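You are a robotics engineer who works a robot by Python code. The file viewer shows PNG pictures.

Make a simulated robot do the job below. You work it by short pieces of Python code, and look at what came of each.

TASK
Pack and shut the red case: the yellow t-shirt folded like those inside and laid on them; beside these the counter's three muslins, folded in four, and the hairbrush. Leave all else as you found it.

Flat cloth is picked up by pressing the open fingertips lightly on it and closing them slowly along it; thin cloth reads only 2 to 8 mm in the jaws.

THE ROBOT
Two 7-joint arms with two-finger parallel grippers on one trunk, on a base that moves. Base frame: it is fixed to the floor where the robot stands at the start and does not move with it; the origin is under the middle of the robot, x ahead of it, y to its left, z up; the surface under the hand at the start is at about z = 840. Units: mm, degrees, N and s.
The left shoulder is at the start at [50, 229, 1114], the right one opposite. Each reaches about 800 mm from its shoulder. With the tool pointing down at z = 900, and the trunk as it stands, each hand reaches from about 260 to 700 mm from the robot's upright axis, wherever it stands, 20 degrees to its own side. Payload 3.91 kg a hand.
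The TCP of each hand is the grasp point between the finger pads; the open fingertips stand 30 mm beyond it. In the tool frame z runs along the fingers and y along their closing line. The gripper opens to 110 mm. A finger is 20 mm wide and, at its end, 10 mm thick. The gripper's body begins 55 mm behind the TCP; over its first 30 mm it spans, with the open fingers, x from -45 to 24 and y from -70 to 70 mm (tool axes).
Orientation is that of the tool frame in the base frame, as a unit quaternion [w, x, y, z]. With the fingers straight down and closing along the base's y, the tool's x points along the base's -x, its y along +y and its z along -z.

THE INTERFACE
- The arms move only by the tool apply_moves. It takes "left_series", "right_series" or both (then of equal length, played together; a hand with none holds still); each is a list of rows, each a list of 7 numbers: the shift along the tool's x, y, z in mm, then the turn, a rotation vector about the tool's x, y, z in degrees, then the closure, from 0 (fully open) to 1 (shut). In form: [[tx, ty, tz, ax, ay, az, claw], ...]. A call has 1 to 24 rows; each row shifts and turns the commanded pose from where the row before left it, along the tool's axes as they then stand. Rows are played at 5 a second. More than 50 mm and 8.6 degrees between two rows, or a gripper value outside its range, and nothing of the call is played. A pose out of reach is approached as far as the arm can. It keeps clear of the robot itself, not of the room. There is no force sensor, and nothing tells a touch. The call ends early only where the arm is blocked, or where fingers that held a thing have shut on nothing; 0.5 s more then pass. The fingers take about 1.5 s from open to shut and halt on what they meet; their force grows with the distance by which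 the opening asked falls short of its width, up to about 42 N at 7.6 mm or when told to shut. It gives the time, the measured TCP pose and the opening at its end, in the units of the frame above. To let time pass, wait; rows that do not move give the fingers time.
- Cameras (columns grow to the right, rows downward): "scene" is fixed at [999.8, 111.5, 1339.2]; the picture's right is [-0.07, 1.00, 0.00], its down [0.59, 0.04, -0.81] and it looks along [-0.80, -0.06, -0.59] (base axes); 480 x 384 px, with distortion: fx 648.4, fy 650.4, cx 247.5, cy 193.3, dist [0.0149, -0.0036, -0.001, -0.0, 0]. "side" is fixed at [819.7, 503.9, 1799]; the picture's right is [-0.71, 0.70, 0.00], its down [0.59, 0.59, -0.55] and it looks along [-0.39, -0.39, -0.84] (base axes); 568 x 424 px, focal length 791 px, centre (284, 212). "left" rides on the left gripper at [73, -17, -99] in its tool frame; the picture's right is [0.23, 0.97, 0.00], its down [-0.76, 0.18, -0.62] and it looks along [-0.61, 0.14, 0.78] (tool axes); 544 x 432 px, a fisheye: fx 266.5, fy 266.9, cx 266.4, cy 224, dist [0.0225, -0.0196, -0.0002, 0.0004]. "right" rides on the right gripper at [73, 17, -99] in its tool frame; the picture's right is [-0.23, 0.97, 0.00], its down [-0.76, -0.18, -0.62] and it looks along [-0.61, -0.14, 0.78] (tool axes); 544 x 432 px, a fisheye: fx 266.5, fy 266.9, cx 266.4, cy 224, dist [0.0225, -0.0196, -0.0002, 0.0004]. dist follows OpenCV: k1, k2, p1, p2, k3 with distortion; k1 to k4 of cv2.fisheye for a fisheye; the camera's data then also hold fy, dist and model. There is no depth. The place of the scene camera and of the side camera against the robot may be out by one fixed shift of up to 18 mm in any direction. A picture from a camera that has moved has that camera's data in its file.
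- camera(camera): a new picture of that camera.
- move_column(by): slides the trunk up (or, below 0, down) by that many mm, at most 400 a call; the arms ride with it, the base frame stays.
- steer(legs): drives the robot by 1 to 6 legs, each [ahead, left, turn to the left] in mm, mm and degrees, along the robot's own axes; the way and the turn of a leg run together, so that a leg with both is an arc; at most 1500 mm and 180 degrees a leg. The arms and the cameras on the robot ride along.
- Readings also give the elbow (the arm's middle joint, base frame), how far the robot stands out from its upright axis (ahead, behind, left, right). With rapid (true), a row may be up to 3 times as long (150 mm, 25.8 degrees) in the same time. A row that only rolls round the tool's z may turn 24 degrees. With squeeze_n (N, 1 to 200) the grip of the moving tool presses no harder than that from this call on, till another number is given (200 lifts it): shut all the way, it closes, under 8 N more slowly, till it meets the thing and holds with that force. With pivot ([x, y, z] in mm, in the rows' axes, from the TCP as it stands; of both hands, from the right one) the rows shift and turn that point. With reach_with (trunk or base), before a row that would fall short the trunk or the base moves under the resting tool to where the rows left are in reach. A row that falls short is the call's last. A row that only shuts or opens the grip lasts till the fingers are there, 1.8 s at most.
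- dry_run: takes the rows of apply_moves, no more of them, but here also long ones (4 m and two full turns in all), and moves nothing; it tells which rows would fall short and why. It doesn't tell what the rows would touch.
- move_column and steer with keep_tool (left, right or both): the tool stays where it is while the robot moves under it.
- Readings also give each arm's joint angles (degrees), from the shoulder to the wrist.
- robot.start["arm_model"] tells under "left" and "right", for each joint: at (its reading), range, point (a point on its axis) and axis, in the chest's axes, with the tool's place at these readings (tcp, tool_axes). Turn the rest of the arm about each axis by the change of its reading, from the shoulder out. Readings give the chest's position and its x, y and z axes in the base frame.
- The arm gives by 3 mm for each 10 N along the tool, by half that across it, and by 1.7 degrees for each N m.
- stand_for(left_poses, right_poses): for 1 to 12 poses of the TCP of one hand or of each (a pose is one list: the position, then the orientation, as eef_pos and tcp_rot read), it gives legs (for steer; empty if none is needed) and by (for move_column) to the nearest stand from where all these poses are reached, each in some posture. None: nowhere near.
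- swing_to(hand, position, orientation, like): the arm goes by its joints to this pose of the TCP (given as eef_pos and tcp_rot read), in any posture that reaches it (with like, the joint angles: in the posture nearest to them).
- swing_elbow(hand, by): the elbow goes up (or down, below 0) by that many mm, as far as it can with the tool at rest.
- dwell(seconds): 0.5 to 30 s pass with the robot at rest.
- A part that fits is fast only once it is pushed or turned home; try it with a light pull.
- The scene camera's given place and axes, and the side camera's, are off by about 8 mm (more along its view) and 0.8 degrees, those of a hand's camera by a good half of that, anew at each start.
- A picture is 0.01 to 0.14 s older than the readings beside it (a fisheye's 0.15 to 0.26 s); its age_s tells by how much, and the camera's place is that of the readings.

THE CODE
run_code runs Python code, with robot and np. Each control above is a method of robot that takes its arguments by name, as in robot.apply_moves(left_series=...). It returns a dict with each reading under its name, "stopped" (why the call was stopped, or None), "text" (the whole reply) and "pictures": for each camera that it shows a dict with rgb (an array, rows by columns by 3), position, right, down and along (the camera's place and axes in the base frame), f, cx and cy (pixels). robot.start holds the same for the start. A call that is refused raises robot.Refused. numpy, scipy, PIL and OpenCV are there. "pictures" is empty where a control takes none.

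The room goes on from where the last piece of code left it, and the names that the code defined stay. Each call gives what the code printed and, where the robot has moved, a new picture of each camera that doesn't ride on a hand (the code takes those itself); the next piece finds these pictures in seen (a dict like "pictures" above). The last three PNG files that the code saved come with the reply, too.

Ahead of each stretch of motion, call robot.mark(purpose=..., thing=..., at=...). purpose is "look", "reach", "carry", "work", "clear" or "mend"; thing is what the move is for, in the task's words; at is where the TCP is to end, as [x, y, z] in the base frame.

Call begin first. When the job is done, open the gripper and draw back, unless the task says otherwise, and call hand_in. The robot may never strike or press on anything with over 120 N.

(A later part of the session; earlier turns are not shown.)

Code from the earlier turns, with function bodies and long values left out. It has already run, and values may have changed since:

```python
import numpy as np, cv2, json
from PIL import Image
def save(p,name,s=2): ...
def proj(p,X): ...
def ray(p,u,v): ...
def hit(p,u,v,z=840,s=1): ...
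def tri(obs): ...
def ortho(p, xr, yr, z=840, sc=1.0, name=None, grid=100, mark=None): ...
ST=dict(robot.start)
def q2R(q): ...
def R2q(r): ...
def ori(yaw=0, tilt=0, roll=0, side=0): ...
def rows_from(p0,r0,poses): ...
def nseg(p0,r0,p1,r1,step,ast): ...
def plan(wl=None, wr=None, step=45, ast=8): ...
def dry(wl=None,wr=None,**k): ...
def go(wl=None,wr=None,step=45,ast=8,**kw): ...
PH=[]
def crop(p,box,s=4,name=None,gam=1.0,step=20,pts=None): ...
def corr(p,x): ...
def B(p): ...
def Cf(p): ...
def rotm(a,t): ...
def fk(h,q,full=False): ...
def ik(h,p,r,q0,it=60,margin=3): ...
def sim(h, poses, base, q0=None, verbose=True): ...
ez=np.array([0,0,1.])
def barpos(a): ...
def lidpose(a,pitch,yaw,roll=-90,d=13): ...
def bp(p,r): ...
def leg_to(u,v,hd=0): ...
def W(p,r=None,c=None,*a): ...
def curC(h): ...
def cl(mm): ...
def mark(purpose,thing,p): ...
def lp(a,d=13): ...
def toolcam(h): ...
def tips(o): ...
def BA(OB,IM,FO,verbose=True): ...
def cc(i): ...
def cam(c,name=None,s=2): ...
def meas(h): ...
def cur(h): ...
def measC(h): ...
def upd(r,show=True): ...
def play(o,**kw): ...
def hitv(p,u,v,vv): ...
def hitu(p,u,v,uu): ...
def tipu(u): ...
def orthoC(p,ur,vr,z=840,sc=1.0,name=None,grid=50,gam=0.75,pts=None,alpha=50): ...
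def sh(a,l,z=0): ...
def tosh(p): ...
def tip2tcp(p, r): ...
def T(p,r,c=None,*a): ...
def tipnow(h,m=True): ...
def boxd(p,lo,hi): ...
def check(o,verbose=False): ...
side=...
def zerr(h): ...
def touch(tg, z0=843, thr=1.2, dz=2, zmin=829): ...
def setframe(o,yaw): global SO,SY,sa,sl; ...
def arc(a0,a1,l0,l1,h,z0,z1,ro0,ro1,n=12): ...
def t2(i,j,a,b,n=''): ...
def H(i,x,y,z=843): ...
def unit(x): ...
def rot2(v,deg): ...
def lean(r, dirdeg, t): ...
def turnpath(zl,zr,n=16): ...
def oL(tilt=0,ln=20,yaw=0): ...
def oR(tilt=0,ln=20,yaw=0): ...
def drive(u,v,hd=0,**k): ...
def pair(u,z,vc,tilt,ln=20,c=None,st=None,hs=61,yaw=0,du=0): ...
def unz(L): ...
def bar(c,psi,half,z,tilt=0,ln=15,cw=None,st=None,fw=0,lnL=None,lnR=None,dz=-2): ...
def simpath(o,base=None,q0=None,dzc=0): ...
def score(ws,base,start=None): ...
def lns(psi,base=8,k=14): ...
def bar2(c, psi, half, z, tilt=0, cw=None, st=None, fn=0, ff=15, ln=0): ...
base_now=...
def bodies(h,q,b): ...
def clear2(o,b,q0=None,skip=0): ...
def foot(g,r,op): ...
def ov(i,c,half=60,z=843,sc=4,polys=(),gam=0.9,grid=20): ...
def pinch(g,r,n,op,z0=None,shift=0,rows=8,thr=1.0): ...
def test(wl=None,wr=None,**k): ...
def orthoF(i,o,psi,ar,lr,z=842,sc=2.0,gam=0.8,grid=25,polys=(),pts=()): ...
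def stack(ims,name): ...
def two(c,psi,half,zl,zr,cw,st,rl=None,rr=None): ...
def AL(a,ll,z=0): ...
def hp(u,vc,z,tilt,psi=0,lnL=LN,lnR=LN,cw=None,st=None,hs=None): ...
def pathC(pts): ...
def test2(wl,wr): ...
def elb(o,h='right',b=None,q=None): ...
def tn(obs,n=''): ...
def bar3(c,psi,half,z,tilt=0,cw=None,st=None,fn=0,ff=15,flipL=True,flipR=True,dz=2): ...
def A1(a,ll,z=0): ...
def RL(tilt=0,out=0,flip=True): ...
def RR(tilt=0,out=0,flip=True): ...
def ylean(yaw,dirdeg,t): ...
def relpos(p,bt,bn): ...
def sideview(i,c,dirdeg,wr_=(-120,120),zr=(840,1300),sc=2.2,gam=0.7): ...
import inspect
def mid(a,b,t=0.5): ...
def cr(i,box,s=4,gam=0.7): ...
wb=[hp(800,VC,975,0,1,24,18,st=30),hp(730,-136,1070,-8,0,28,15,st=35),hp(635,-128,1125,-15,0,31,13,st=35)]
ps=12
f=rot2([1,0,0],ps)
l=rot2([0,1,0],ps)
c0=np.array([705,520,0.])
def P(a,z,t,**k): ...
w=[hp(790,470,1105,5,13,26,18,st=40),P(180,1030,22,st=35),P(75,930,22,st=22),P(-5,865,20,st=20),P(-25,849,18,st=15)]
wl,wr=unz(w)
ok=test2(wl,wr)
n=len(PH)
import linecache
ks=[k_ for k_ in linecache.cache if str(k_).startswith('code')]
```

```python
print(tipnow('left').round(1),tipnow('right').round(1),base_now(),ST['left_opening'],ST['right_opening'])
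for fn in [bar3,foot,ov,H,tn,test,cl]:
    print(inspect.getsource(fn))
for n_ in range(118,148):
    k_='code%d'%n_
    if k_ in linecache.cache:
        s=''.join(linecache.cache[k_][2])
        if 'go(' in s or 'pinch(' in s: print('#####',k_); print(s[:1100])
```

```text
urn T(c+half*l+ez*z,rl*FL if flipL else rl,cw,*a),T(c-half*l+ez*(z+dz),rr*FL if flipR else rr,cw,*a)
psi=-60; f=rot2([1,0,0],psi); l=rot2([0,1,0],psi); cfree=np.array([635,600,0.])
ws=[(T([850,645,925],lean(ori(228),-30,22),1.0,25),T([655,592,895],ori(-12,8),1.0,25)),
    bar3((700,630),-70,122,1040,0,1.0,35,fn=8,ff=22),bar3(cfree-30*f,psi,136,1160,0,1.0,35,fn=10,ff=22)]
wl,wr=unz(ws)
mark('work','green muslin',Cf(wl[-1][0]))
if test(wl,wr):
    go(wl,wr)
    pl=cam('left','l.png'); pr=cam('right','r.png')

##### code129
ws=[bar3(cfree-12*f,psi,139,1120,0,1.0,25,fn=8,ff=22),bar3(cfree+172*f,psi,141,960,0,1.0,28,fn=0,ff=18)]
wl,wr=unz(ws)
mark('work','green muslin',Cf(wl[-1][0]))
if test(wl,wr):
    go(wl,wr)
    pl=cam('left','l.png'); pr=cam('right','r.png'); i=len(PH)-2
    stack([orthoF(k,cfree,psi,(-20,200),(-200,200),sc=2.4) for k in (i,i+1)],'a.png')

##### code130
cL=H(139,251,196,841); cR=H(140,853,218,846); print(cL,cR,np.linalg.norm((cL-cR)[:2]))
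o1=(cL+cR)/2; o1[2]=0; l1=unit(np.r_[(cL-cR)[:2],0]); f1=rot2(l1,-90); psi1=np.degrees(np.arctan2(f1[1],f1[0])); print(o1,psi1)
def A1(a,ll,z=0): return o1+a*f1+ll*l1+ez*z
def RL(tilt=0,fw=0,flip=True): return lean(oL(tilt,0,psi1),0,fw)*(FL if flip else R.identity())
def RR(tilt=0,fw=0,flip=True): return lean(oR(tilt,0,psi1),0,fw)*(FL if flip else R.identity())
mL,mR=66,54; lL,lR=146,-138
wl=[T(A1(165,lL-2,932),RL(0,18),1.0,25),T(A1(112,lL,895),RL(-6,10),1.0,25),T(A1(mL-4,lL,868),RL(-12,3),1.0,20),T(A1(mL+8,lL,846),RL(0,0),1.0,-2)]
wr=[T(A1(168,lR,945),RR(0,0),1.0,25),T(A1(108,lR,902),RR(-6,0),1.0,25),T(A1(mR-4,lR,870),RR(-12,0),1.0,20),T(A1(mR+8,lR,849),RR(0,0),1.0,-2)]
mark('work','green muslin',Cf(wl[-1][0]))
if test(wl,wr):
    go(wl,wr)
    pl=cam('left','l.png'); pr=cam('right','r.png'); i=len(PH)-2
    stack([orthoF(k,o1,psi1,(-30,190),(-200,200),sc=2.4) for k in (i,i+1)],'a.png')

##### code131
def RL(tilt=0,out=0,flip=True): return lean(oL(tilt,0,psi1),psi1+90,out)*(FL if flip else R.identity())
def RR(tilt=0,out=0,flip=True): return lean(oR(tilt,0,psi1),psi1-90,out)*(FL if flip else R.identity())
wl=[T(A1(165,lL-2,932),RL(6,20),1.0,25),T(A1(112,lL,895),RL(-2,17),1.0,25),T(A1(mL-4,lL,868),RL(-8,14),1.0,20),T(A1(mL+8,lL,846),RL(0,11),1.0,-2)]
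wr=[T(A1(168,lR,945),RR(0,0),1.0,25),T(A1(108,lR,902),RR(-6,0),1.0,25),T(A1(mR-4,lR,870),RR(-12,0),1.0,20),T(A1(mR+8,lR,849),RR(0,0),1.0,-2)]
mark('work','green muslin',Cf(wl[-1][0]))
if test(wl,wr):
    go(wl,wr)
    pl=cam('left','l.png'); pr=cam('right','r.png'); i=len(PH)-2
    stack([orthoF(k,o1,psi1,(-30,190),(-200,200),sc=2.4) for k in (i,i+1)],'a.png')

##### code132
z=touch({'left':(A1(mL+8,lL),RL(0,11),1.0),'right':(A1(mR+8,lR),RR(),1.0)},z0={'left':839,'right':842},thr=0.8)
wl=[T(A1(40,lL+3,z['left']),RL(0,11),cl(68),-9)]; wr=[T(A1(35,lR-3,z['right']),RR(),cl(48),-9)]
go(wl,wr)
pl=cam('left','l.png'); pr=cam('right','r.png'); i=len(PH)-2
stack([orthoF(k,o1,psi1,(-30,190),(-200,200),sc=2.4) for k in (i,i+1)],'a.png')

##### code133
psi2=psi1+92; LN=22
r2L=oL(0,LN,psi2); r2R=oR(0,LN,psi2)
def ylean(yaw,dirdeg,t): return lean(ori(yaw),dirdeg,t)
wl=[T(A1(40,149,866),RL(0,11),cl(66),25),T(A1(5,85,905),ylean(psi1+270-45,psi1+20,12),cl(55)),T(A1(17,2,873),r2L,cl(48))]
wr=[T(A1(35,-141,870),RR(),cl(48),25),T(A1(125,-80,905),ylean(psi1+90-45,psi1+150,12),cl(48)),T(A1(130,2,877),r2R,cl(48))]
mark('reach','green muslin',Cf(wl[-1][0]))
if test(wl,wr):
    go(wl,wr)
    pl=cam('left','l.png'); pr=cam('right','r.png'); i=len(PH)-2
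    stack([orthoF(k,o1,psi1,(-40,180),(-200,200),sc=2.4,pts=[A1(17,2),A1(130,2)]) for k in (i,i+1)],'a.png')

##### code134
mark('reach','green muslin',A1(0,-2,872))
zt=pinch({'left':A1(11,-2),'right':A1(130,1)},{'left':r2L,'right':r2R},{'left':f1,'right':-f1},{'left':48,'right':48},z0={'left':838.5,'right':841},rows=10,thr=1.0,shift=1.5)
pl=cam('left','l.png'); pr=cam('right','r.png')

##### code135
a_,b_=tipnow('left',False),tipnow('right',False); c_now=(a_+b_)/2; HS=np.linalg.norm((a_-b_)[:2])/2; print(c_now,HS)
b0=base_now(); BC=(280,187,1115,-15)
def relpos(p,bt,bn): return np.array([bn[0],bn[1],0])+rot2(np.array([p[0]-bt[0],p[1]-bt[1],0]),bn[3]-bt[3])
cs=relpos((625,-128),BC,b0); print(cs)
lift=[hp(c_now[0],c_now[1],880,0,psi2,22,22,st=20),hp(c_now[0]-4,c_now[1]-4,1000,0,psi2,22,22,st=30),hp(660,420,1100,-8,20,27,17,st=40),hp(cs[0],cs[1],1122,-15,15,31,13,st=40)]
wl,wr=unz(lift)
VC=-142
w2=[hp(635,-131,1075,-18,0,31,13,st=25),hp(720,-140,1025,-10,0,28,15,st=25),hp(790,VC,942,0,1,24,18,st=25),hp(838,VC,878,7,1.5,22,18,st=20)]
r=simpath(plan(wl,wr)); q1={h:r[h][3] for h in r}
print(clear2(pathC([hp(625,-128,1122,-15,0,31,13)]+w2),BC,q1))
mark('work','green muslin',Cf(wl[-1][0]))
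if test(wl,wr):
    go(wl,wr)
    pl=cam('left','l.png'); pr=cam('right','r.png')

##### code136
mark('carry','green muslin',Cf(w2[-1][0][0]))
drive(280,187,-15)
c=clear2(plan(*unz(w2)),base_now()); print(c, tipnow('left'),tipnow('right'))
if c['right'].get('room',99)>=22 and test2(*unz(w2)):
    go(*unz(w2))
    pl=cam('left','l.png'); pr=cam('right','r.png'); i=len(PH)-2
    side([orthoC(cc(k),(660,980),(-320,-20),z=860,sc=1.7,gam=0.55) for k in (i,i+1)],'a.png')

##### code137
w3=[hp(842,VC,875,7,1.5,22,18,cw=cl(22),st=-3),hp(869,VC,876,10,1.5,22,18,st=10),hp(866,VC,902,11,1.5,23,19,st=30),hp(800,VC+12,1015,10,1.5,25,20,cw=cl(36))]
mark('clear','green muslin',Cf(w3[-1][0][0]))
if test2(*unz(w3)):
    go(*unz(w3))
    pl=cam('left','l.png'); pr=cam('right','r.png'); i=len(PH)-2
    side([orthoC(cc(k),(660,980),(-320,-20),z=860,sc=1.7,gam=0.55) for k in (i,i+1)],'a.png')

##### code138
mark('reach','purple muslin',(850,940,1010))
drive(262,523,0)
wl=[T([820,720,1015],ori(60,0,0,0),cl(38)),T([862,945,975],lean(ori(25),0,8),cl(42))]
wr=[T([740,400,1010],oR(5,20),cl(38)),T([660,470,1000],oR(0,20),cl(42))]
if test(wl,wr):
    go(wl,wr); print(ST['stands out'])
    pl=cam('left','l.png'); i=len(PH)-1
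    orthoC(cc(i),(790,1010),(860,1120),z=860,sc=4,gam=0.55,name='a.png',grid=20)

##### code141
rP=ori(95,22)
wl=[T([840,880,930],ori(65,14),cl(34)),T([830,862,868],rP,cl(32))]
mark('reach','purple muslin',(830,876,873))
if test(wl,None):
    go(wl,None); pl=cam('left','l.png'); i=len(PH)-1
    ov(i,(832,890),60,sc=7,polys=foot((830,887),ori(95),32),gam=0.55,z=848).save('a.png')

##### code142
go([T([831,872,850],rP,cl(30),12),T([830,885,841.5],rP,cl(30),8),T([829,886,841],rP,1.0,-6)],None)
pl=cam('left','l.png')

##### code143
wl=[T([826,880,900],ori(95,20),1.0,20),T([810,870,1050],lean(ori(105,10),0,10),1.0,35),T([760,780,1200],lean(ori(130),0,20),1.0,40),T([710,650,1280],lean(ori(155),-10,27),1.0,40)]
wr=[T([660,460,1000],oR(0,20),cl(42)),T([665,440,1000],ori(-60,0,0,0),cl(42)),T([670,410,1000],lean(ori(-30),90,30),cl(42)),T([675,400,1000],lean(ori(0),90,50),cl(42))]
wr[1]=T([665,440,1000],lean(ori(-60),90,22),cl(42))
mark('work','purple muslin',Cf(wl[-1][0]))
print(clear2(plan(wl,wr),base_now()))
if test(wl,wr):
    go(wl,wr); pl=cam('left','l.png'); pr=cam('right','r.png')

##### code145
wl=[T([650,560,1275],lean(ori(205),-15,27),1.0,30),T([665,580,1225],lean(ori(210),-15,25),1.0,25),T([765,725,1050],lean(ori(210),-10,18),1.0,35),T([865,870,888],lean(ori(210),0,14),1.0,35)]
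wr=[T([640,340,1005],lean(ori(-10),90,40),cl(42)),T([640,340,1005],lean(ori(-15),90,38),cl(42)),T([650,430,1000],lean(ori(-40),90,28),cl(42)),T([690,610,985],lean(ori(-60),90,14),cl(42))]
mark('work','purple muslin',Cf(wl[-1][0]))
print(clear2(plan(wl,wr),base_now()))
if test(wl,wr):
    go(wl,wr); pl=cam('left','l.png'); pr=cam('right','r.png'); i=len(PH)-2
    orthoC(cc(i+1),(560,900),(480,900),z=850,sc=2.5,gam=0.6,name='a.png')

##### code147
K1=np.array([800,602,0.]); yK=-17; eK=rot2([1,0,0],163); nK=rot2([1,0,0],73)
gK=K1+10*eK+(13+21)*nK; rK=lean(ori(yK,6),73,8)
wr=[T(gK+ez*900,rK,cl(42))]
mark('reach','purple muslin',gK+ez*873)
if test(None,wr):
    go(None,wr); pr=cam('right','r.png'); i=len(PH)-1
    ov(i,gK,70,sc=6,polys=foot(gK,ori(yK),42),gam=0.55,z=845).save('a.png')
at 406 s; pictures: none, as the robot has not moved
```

```python
print(tipnow('left').round(1),tipnow('right').round(1),base_now(),ST['left_opening'],ST['right_opening'])
def Q(a,ll,z=0): return c0+a*f+ll*l+z*ez
for d,Aend in [(27.5,(835,690)),(38,(820,710)),(48,(800,725))]:
    fd=rot2([1,0,0],d); ld=rot2([0,1,0],d); Ae=np.array([*Aend,0.])
    def S(s,z,t,ln=14): 
        p=Ae+s*fd
        return (T(p+z*ez,lean(lean(ori(d+180),d-90,ln),0,t),1), T(p-150*ld+(z+3)*ez,lean(oR(0,18,d),0,t),1))
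    D=Ae-280*fd-20*ld
    pts=[(T(Q(97,36,845),ori(192),1),T(Q(88,-108,848),oR(0,22,0),1)),
         (T(Q(40,36,1000),lean(ori(200),-78,10),1),T(Q(35,-112,1003),oR(0,20,15),1)),
         S(-265,1165,12),S(-255,1125,12),S(0,862,14),
         (T(Ae+862*ez,lean(ori(d+180),0,14),1),T(D+843*ez,ori(d-180),1))]
    print(d,D.round(),clear2(pathC(pts),base_now()))
```

```text
[667.2 574.4 848.6] [692.5 455.8 852. ] (np.float64(268.4945572856682), np.float64(512.5155633812237), 1117.6, 0.0) 2.0 2.9
27.5 [596. 543.   0.] {'left': {'ik': np.float64(0.3), 'm': [44, 40, 47, 21, 63, 21, 55]}, 'right': {'ik': np.float64(0.3), 'm': [34, 13, 17, 21, 96, 28, 81]}, 'apart': 9}
38 [612. 522.   0.] {'left': {'ik': np.float64(0.3), 'm': [42, 40, 45, 21, 60, 22, 43]}, 'right': {'ik': np.float64(195.6), 'm': [38, 3, 30, 3, 78, 3, 66]}, 'apart': 39}
48 [628. 504.   0.] {'left': {'ik': np.float64(0.3), 'm': [41, 40, 42, 21, 56, 22, 32]}, 'right': {'ik': np.float64(37.7), 'm': [41, 3, 30, 8, 71, 17, 62]}, 'apart': 9}
at 406 s; pictures: none, as the robot has not moved
```

```python
a1=P(-25,849,18,cw=cl(22),st=-3); a2=P(-24,885,15,cw=cl(28),st=25)
rA=ori(192); rE=oR(0,22,-4)
wl=[a1[0],a2[0],T(Q(97,38,888),rA,cl(36))]; wr=[a1[1],a2[1],T(Q(86,-110,890),rE,cl(42))]
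ok=test2(wl,wr); cc_=clear2(plan(wl,wr),base_now())
if ok and cc_['apart']>=12:
    mark('mend','purple muslin',Q(97,38,918))
    go(wl,wr)
    cam('left');cam('right')
    n=len(PH)
    side([Image.fromarray(PH[n-2]['rgb']).resize((816,648)),Image.fromarray(PH[n-1]['rgb']).resize((816,648))],'c.png')
    side([orthoF(n-2,c0,ps,(-60,190),(-170,130),z=845,sc=2.4,gam=0.7),orthoF(n-1,c0,ps,(-60,190),(-170,130),z=845,sc=2.4,gam=0.7)],'a.png')
```

```text
{'left': {'ik': np.float64(0.0), 'm': [68, 40, 35, 14, 41, 34, 102]}, 'right': {'ik': np.float64(0.1), 'm': [57, 51, 22, 25, 67, 56, 126]}, 'apart': 37}
17 rows: every row is in reach
t 415.5 stop None | L [791.9 578.  917.7] 36.7 | R [810.7 419.5 921.4] 40.6 | base [ 268.5  512.4 1117.7    0. ]
  left err [-0.1  0.7 -0.3] 0.3 joints [96.8, 17.0, -102.6, 75.8, -80.8, 81.4, 69.1] elbow [ 615.  818. 1149.]
  right err [-0.5  0.5 -0.2] 0.2 joints [102.7, 29.3, -114.2, 79.6, -58.7, 58.7, -46.7] elbow [ 591.  152. 1171.]
pic 206 left [ 861.  610. 1016.]
pic 207 right [ 830.  449. 1041.]
at 416 s; pictures: scene, side, c.png, a.png
```

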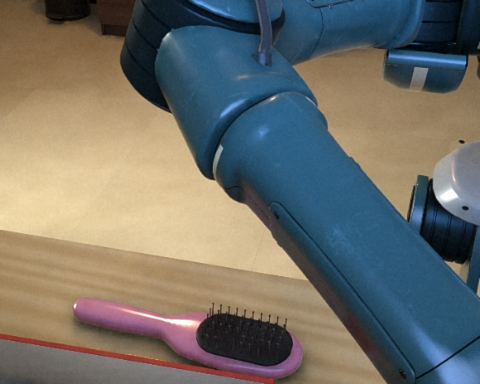

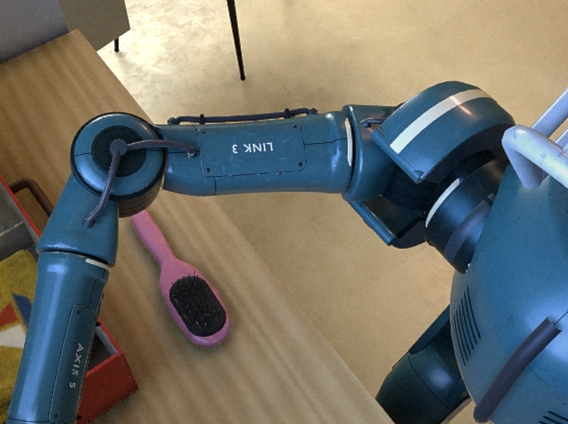

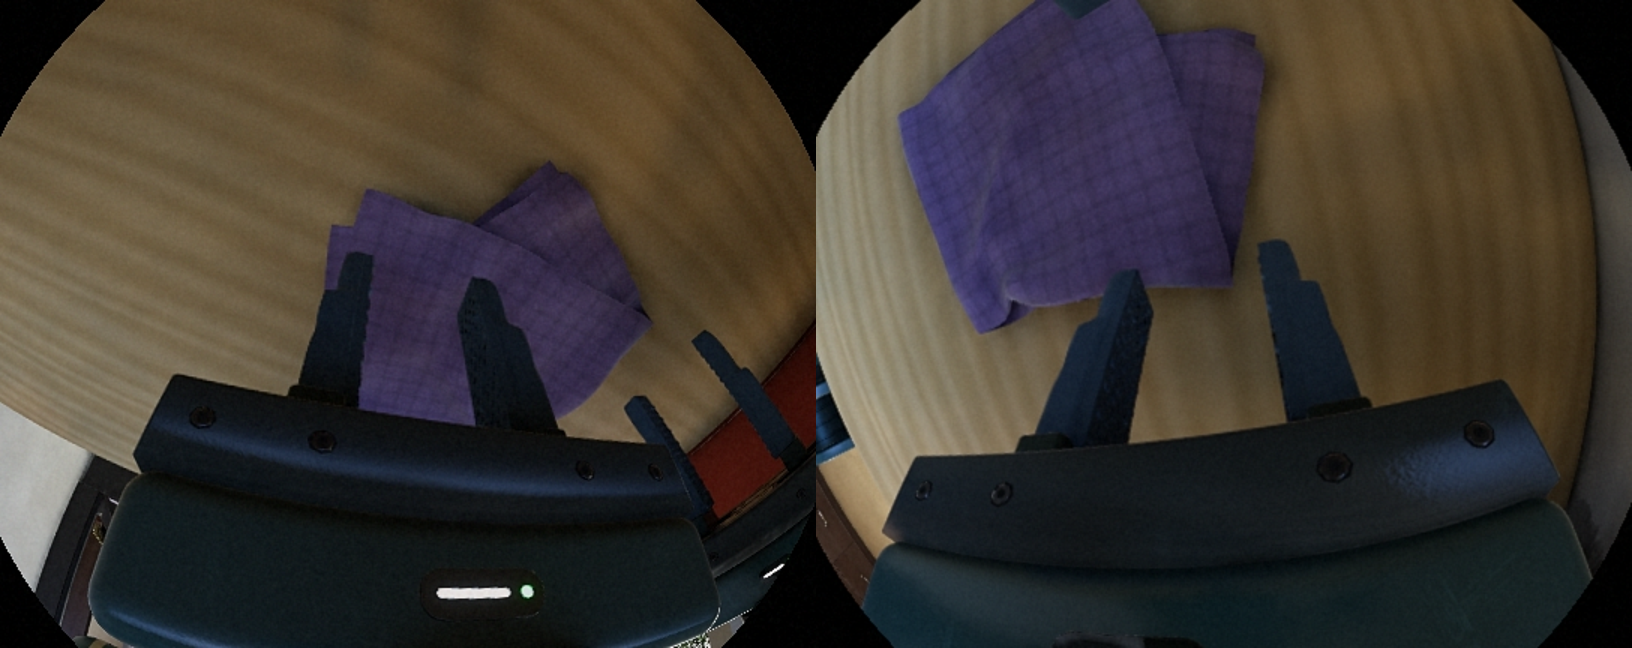

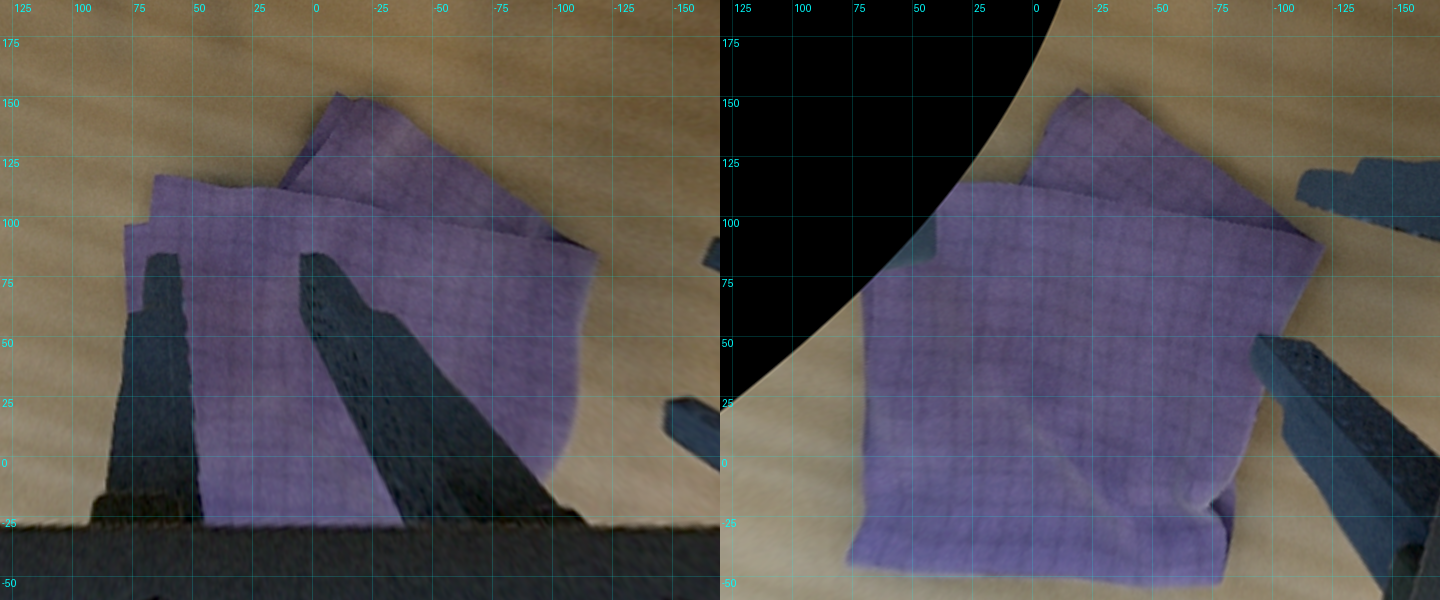

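```python
rA=lean(ori(185),185,15); gA=Q(100,42)
nE=rot2([1,0,0],ps+67); rE=lean(ori(-11),ps+67,4); gE=Q(74,-113.5)+10*nE
wl=[T(gA+856*ez,rA,cl(36),15)]; wr=[T(gE-28*nE+895*ez,lean(ori(-11),ps+67,10),cl(30))]
ok=test2(wl,wr); cc_=clear2(plan(wl,wr),base_now())
if ok and cc_['apart']>=12:
    mark('mend','purple muslin',gA+872*ez)
    go(wl,wr)
    cam('left');cam('right')
    n=len(PH)
    side([ov(n-2,gA,60,sc=6,polys=foot(gA,ori(185),36),gam=0.6,z=843),ov(n-1,gE,60,sc=6,polys=foot(gE,ori(-11),30),gam=0.6,z=845)],'a.png')
    side([Image.fromarray(PH[n-2]['rgb']).resize((816,648)),Image.fromarray(PH[n-1]['rgb']).resize((816,648))],'c.png')
```

```text
{'left': {'ik': np.float64(0.2), 'm': [73, 34, 44, 54, 83, 24, 103]}, 'right': {'ik': np.float64(0.2), 'm': [67, 51, 33, 59, 91, 46, 53]}, 'apart': 35}
11 rows: every row is in reach
t 418.2 stop None | L [801.2 582.3 886.9] 36.7 | R [795.9 401.4 926.9] 31.5 | base [ 268.5  512.4 1117.2    0. ]
  left err [-0.6 -0.2 -0.7] 0.2 joints [90.0, 9.8, -100.7, 54.5, -72.4, 91.3, 48.4] elbow [ 624.  779. 1113.]
  right err [-0.6 -0.2  0.6] 0.5 joints [102.8, 29.4, -110.0, 84.0, -72.5, 69.1, -119.4] elbow [ 590.  152. 1172.]
pic 208 left [896. 608. 963.]
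pic 209 right [ 723.  415. 1027.]
at 418 s; pictures: scene, side, a.png, c.png
```

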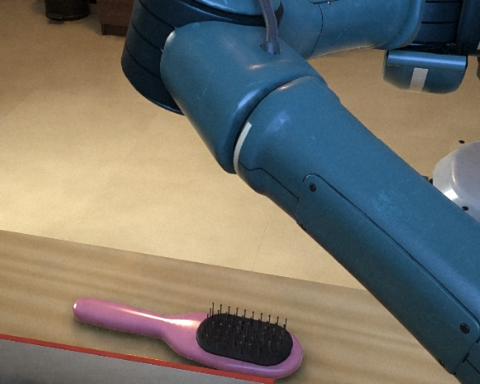

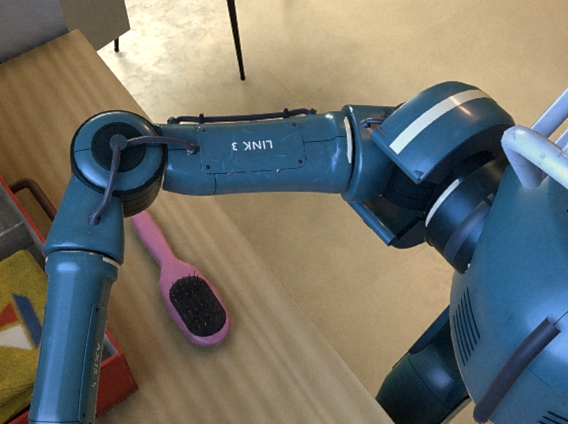

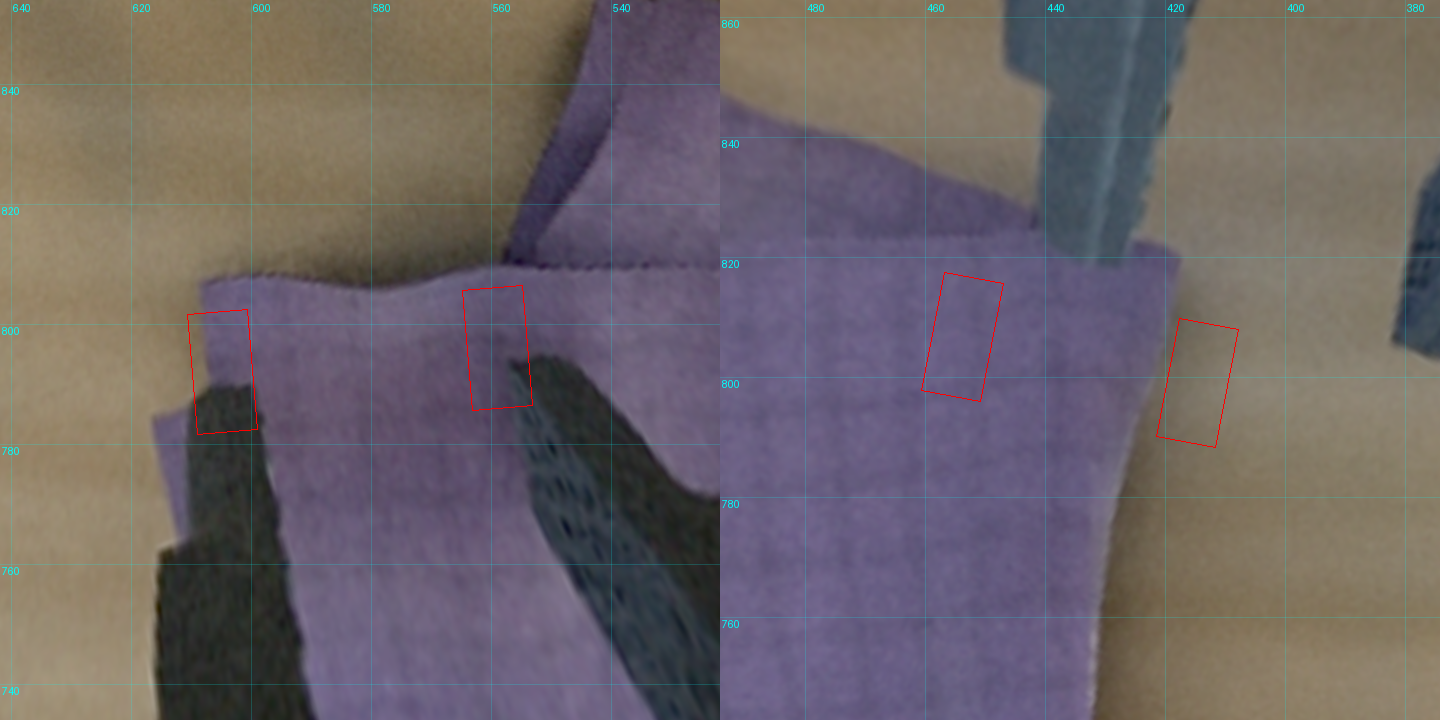

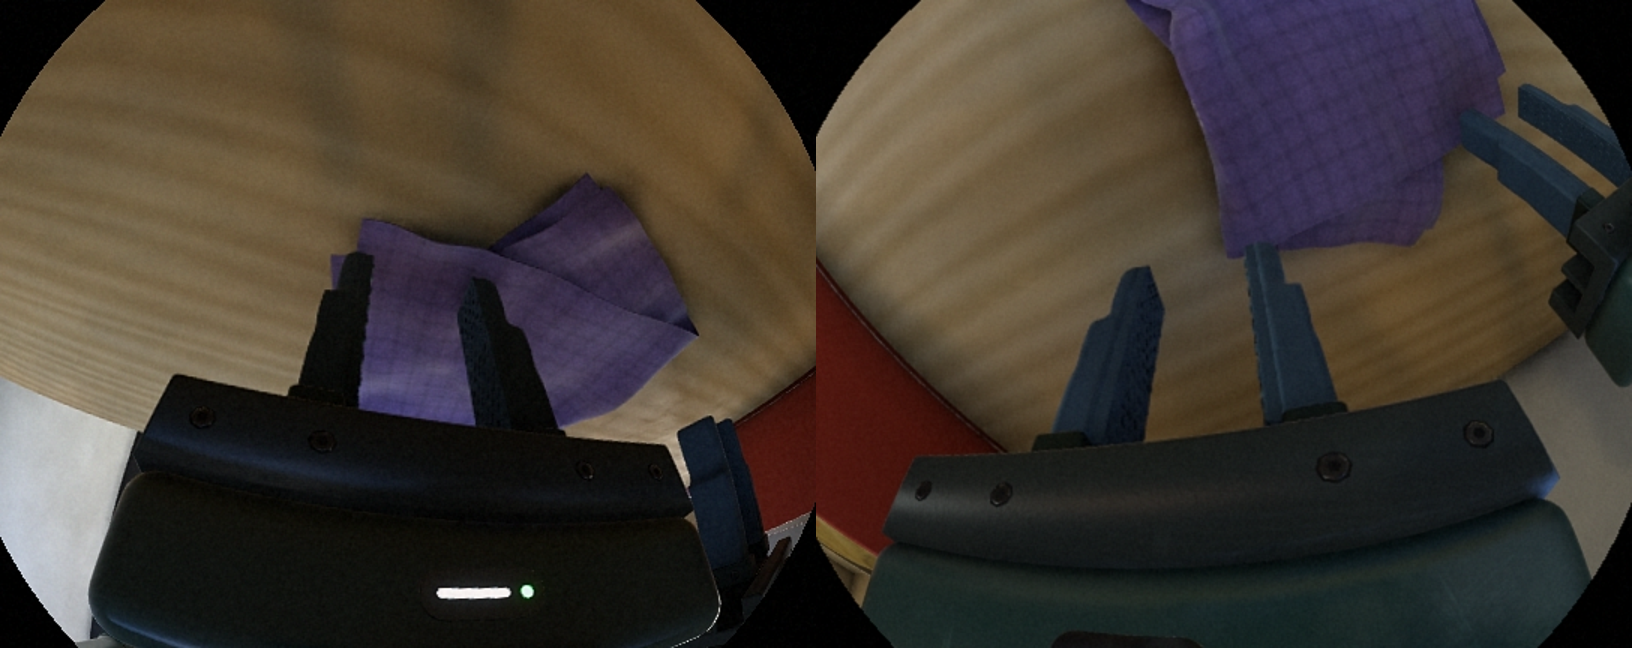

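```python
gA=gA+np.array([-1,-1,0])
z=pinch({'left':gA},{'left':rA},{'left':l},{'left':36},z0={'left':838.5},rows=7,thr=1.0)
cam('left');cam('right')
n=len(PH)
side([cr(n-2,(170,90,400,280),3,0.55),cr(n-1,(300,0,530,190),3,0.55)],'c.png')
```

```text
left cmd 838.5 give 2.2 tip [793.  581.3 840. ] | 
t 427.2 stop None | L [800.7 580.6 871.4] 0.0 | R [795.7 402.2 926.1] 31.5 | base [ 268.5  512.4 1117.2    0. ]
  left err [-0.1 -0.9  1.3] 0.4 joints [88.5, 9.5, -101.1, 54.3, -73.2, 89.6, 47.8] elbow [ 623.  778. 1105.]
pic 210 left [895. 606. 948.]
pic 211 right [ 723.  416. 1026.]
at 427 s; pictures: scene, side, c.png
```

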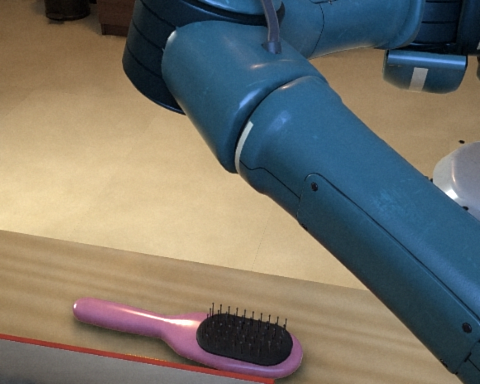

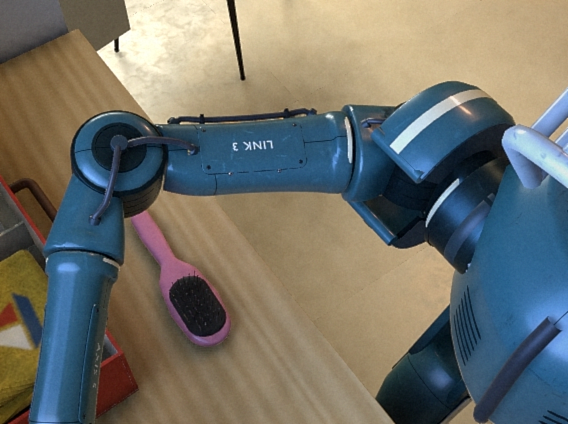

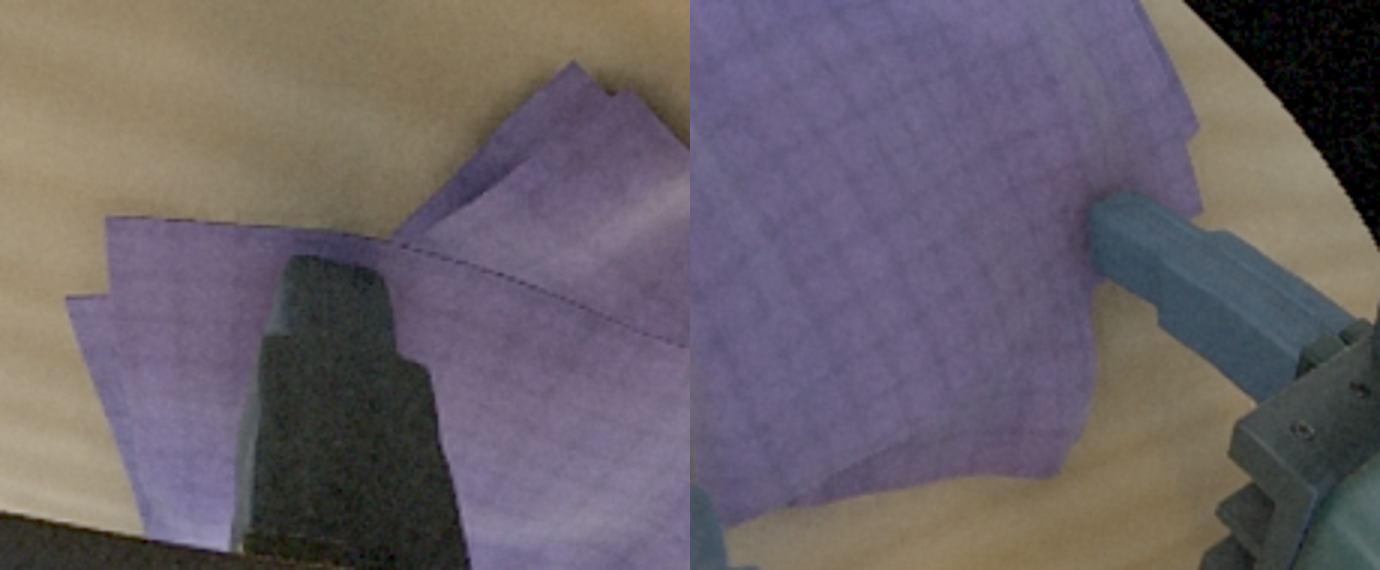

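```python
side([ov(208,gA,70,sc=5,polys=foot(gA,ori(185),36),gam=0.6,z=842),ov(210,gA,70,sc=5,polys=foot(gA,ori(185),36),gam=0.6,z=842)],'a.png')
side([orthoF(209,c0,ps,(-60,190),(-170,130),z=844,sc=2.4,gam=0.7),orthoF(211,c0,ps,(-60,190),(-170,130),z=844,sc=2.4,gam=0.7)],'b.png')
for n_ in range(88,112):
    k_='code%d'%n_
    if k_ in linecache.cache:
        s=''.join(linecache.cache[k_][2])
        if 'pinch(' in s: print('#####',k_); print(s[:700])
```

```text
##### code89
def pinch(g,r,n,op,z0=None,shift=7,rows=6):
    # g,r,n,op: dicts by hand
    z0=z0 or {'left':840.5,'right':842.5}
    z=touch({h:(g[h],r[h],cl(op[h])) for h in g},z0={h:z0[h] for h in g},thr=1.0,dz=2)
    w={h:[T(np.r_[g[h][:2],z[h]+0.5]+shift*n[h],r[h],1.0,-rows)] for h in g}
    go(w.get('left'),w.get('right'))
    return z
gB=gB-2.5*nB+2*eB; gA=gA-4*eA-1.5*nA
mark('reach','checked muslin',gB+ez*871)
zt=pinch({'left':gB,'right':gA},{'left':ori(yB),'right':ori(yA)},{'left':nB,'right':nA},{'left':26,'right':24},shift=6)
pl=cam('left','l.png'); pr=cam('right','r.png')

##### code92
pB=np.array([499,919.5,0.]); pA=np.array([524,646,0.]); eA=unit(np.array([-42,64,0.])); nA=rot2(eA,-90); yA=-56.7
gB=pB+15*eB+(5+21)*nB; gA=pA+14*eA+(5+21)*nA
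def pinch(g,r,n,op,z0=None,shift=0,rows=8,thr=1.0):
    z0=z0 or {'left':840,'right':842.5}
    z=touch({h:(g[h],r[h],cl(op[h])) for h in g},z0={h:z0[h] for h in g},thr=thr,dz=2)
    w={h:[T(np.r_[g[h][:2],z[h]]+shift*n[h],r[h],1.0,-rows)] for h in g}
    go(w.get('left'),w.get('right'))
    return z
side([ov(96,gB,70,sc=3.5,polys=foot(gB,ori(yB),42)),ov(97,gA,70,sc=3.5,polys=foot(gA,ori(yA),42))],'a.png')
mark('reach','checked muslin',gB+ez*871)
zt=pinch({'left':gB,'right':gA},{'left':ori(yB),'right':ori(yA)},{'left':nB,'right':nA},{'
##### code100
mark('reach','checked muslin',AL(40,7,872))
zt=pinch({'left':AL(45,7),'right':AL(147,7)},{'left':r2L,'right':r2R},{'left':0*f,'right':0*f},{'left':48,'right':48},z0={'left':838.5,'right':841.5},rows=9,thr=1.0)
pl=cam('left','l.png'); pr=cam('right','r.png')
at 427 s; pictures: a.png, b.png
```

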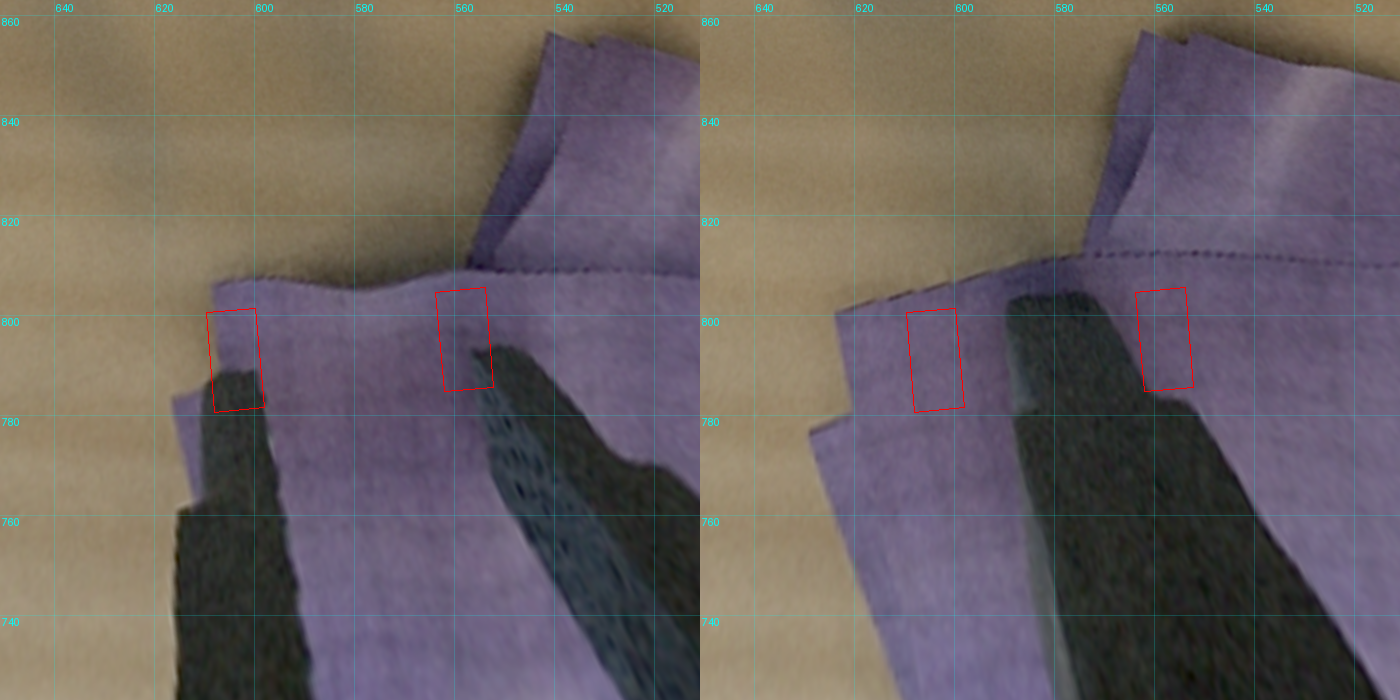

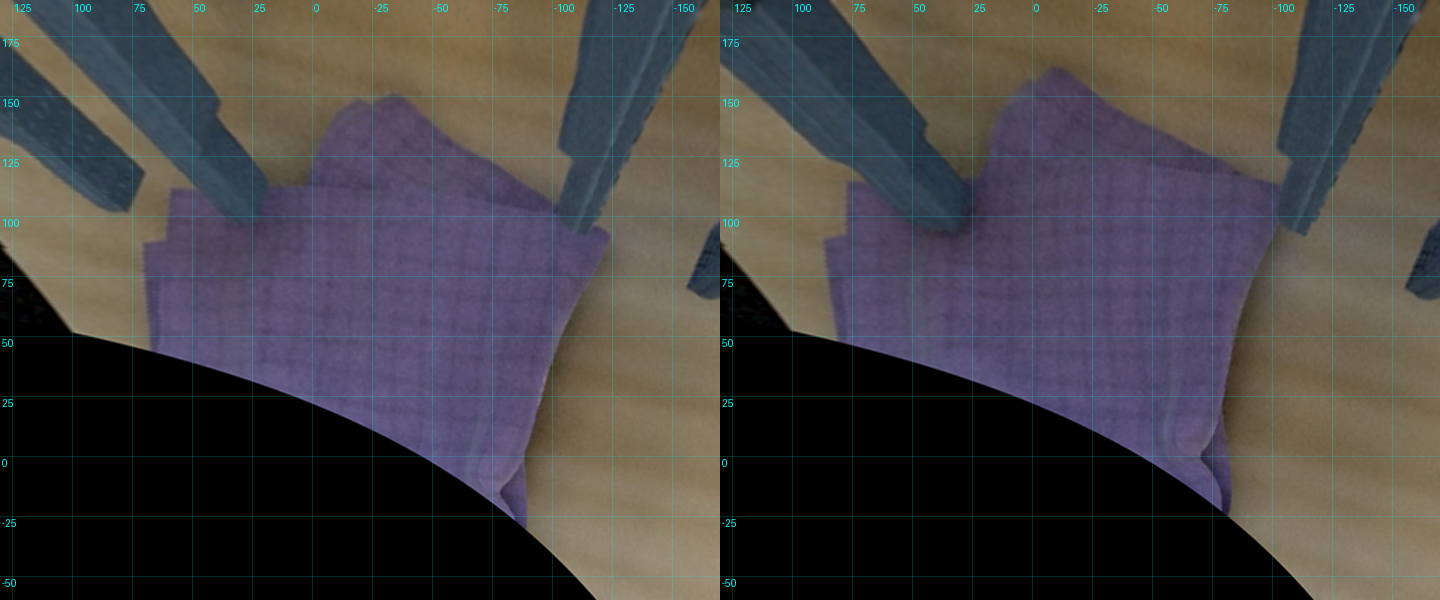

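```python
pA=np.array([800.5,624,0.]); eA=rot2([1,0,0],-77); mA=rot2([1,0,0],193)
gA=pA+(9+17)*eA+9*mA
rA=lean(lean(ori(193),193,6),-77,3)
mark('mend','purple muslin',gA+872*ez)
t0=tipnow('left',False)
go([T(np.r_[t0[:2],848],lean(ori(187),187,13),1.0,10),T(gA+849*ez,rA,cl(34),-4)],None)
cam('left'); n=len(PH)
ov(n-1,gA,60,sc=6,polys=foot(gA,ori(193),34),gam=0.6,z=842).save('a.png')
```

```text
t 428.7 stop None | L [799.1 599.  879.4] 34.1 | R [796.  402.2 926. ] 31.5 | base [ 268.5  512.4 1117.2    0. ]
  left err [-1.1  0.1 -1. ] 0.4 joints [91.2, 19.3, -101.6, 70.6, -78.2, 79.8, 62.0] elbow [ 613.  830. 1120.]
pic 212 left [876. 639. 969.]
at 429 s; pictures: scene, side, a.png
```

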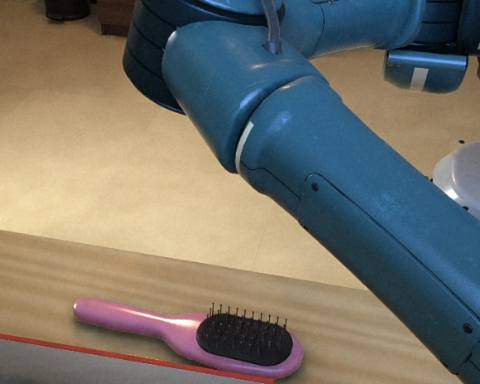

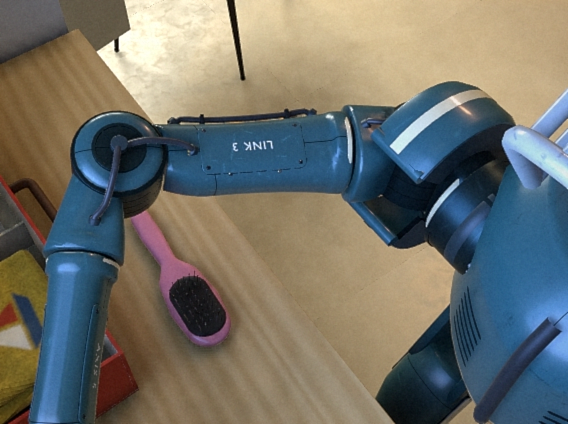

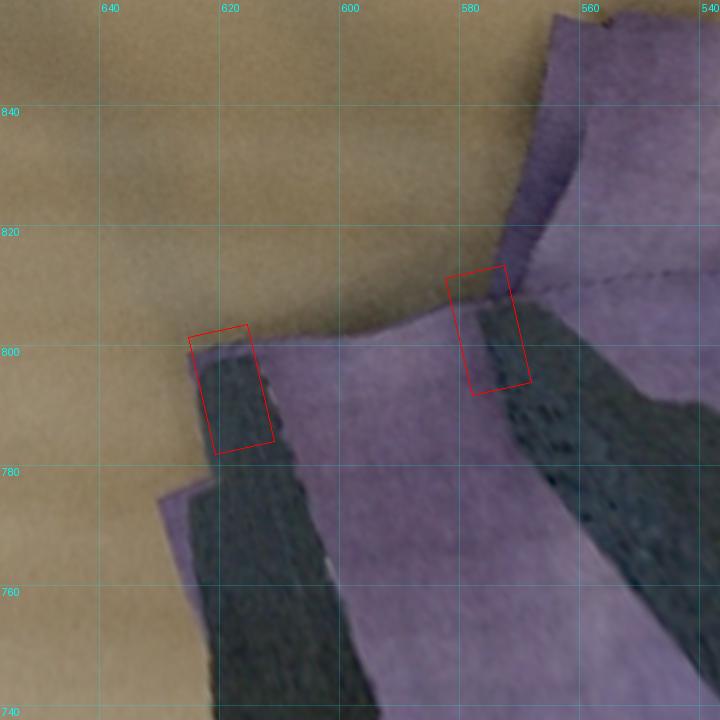

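```python
gA=gA+3.5*mA+1*eA
z=pinch({'left':gA},{'left':rA},{'left':eA},{'left':34},z0={'left':838.8},rows=7,thr=1.0,shift=6)
cam('left');cam('right')
n=len(PH)
side([cr(n-2,(170,90,400,280),3,0.55),cr(n-1,(300,0,530,190),3,0.55)],'c.png')
```

```text
left cmd 838.8 give 1.8 tip [794.5 595.  839.6] | 
t 432.3 stop None | L [798.4 590.8 870.6] 0.0 | R [796.  402.3 925.9] 31.5 | base [ 268.5  512.4 1117.2    0. ]
  left err [-0.  -0.5  0.4] 0.2 joints [90.3, 17.9, -101.9, 69.7, -78.7, 79.1, 62.6] elbow [ 615.  822. 1115.]
pic 213 left [875. 630. 960.]
pic 214 right [ 724.  416. 1026.]
at 432 s; pictures: scene, side, c.png
```

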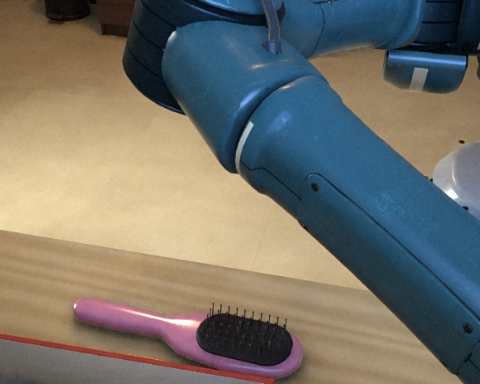

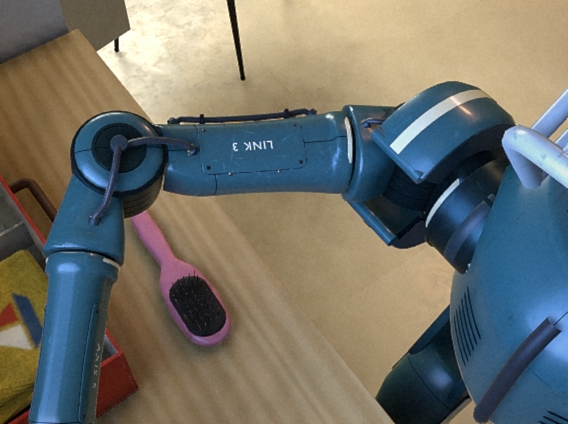

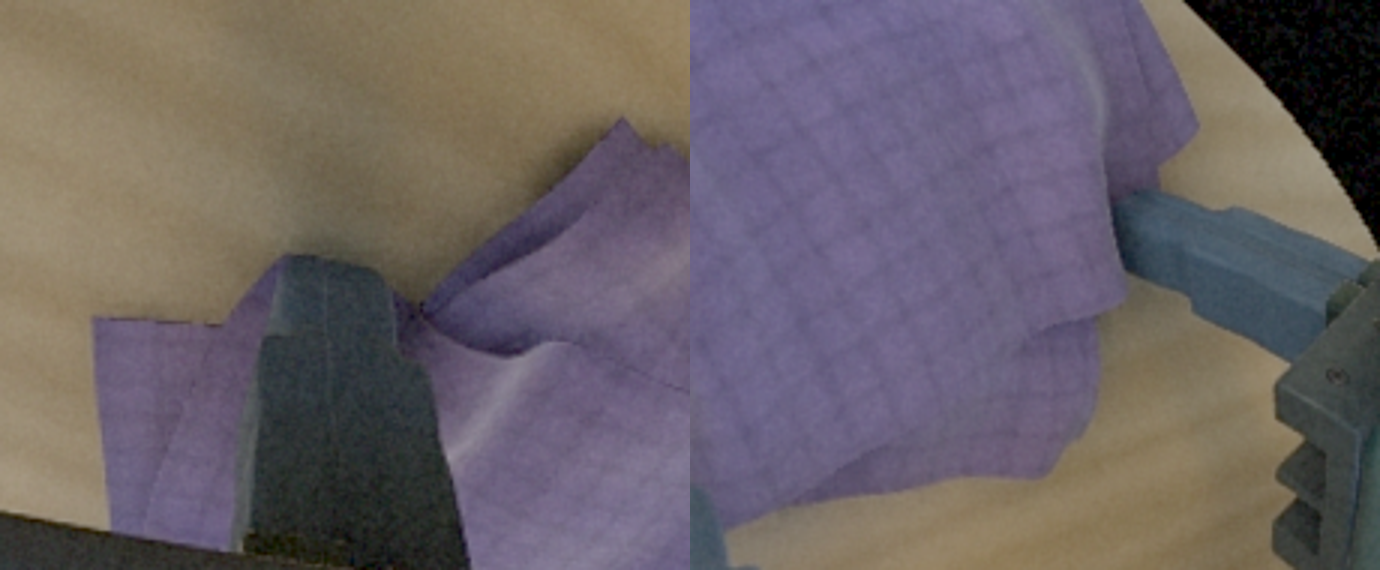

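```python
side([ov(213,gA,70,sc=5,gam=0.6,z=842),ov(214,gA,70,sc=5,gam=0.6,z=842)],'a.png')
side([ov(213,gA,70,sc=5,gam=0.6,z=853),ov(214,gA,70,sc=5,gam=0.6,z=853)],'b.png')
```

```text
at 432 s; pictures: a.png, b.png
```

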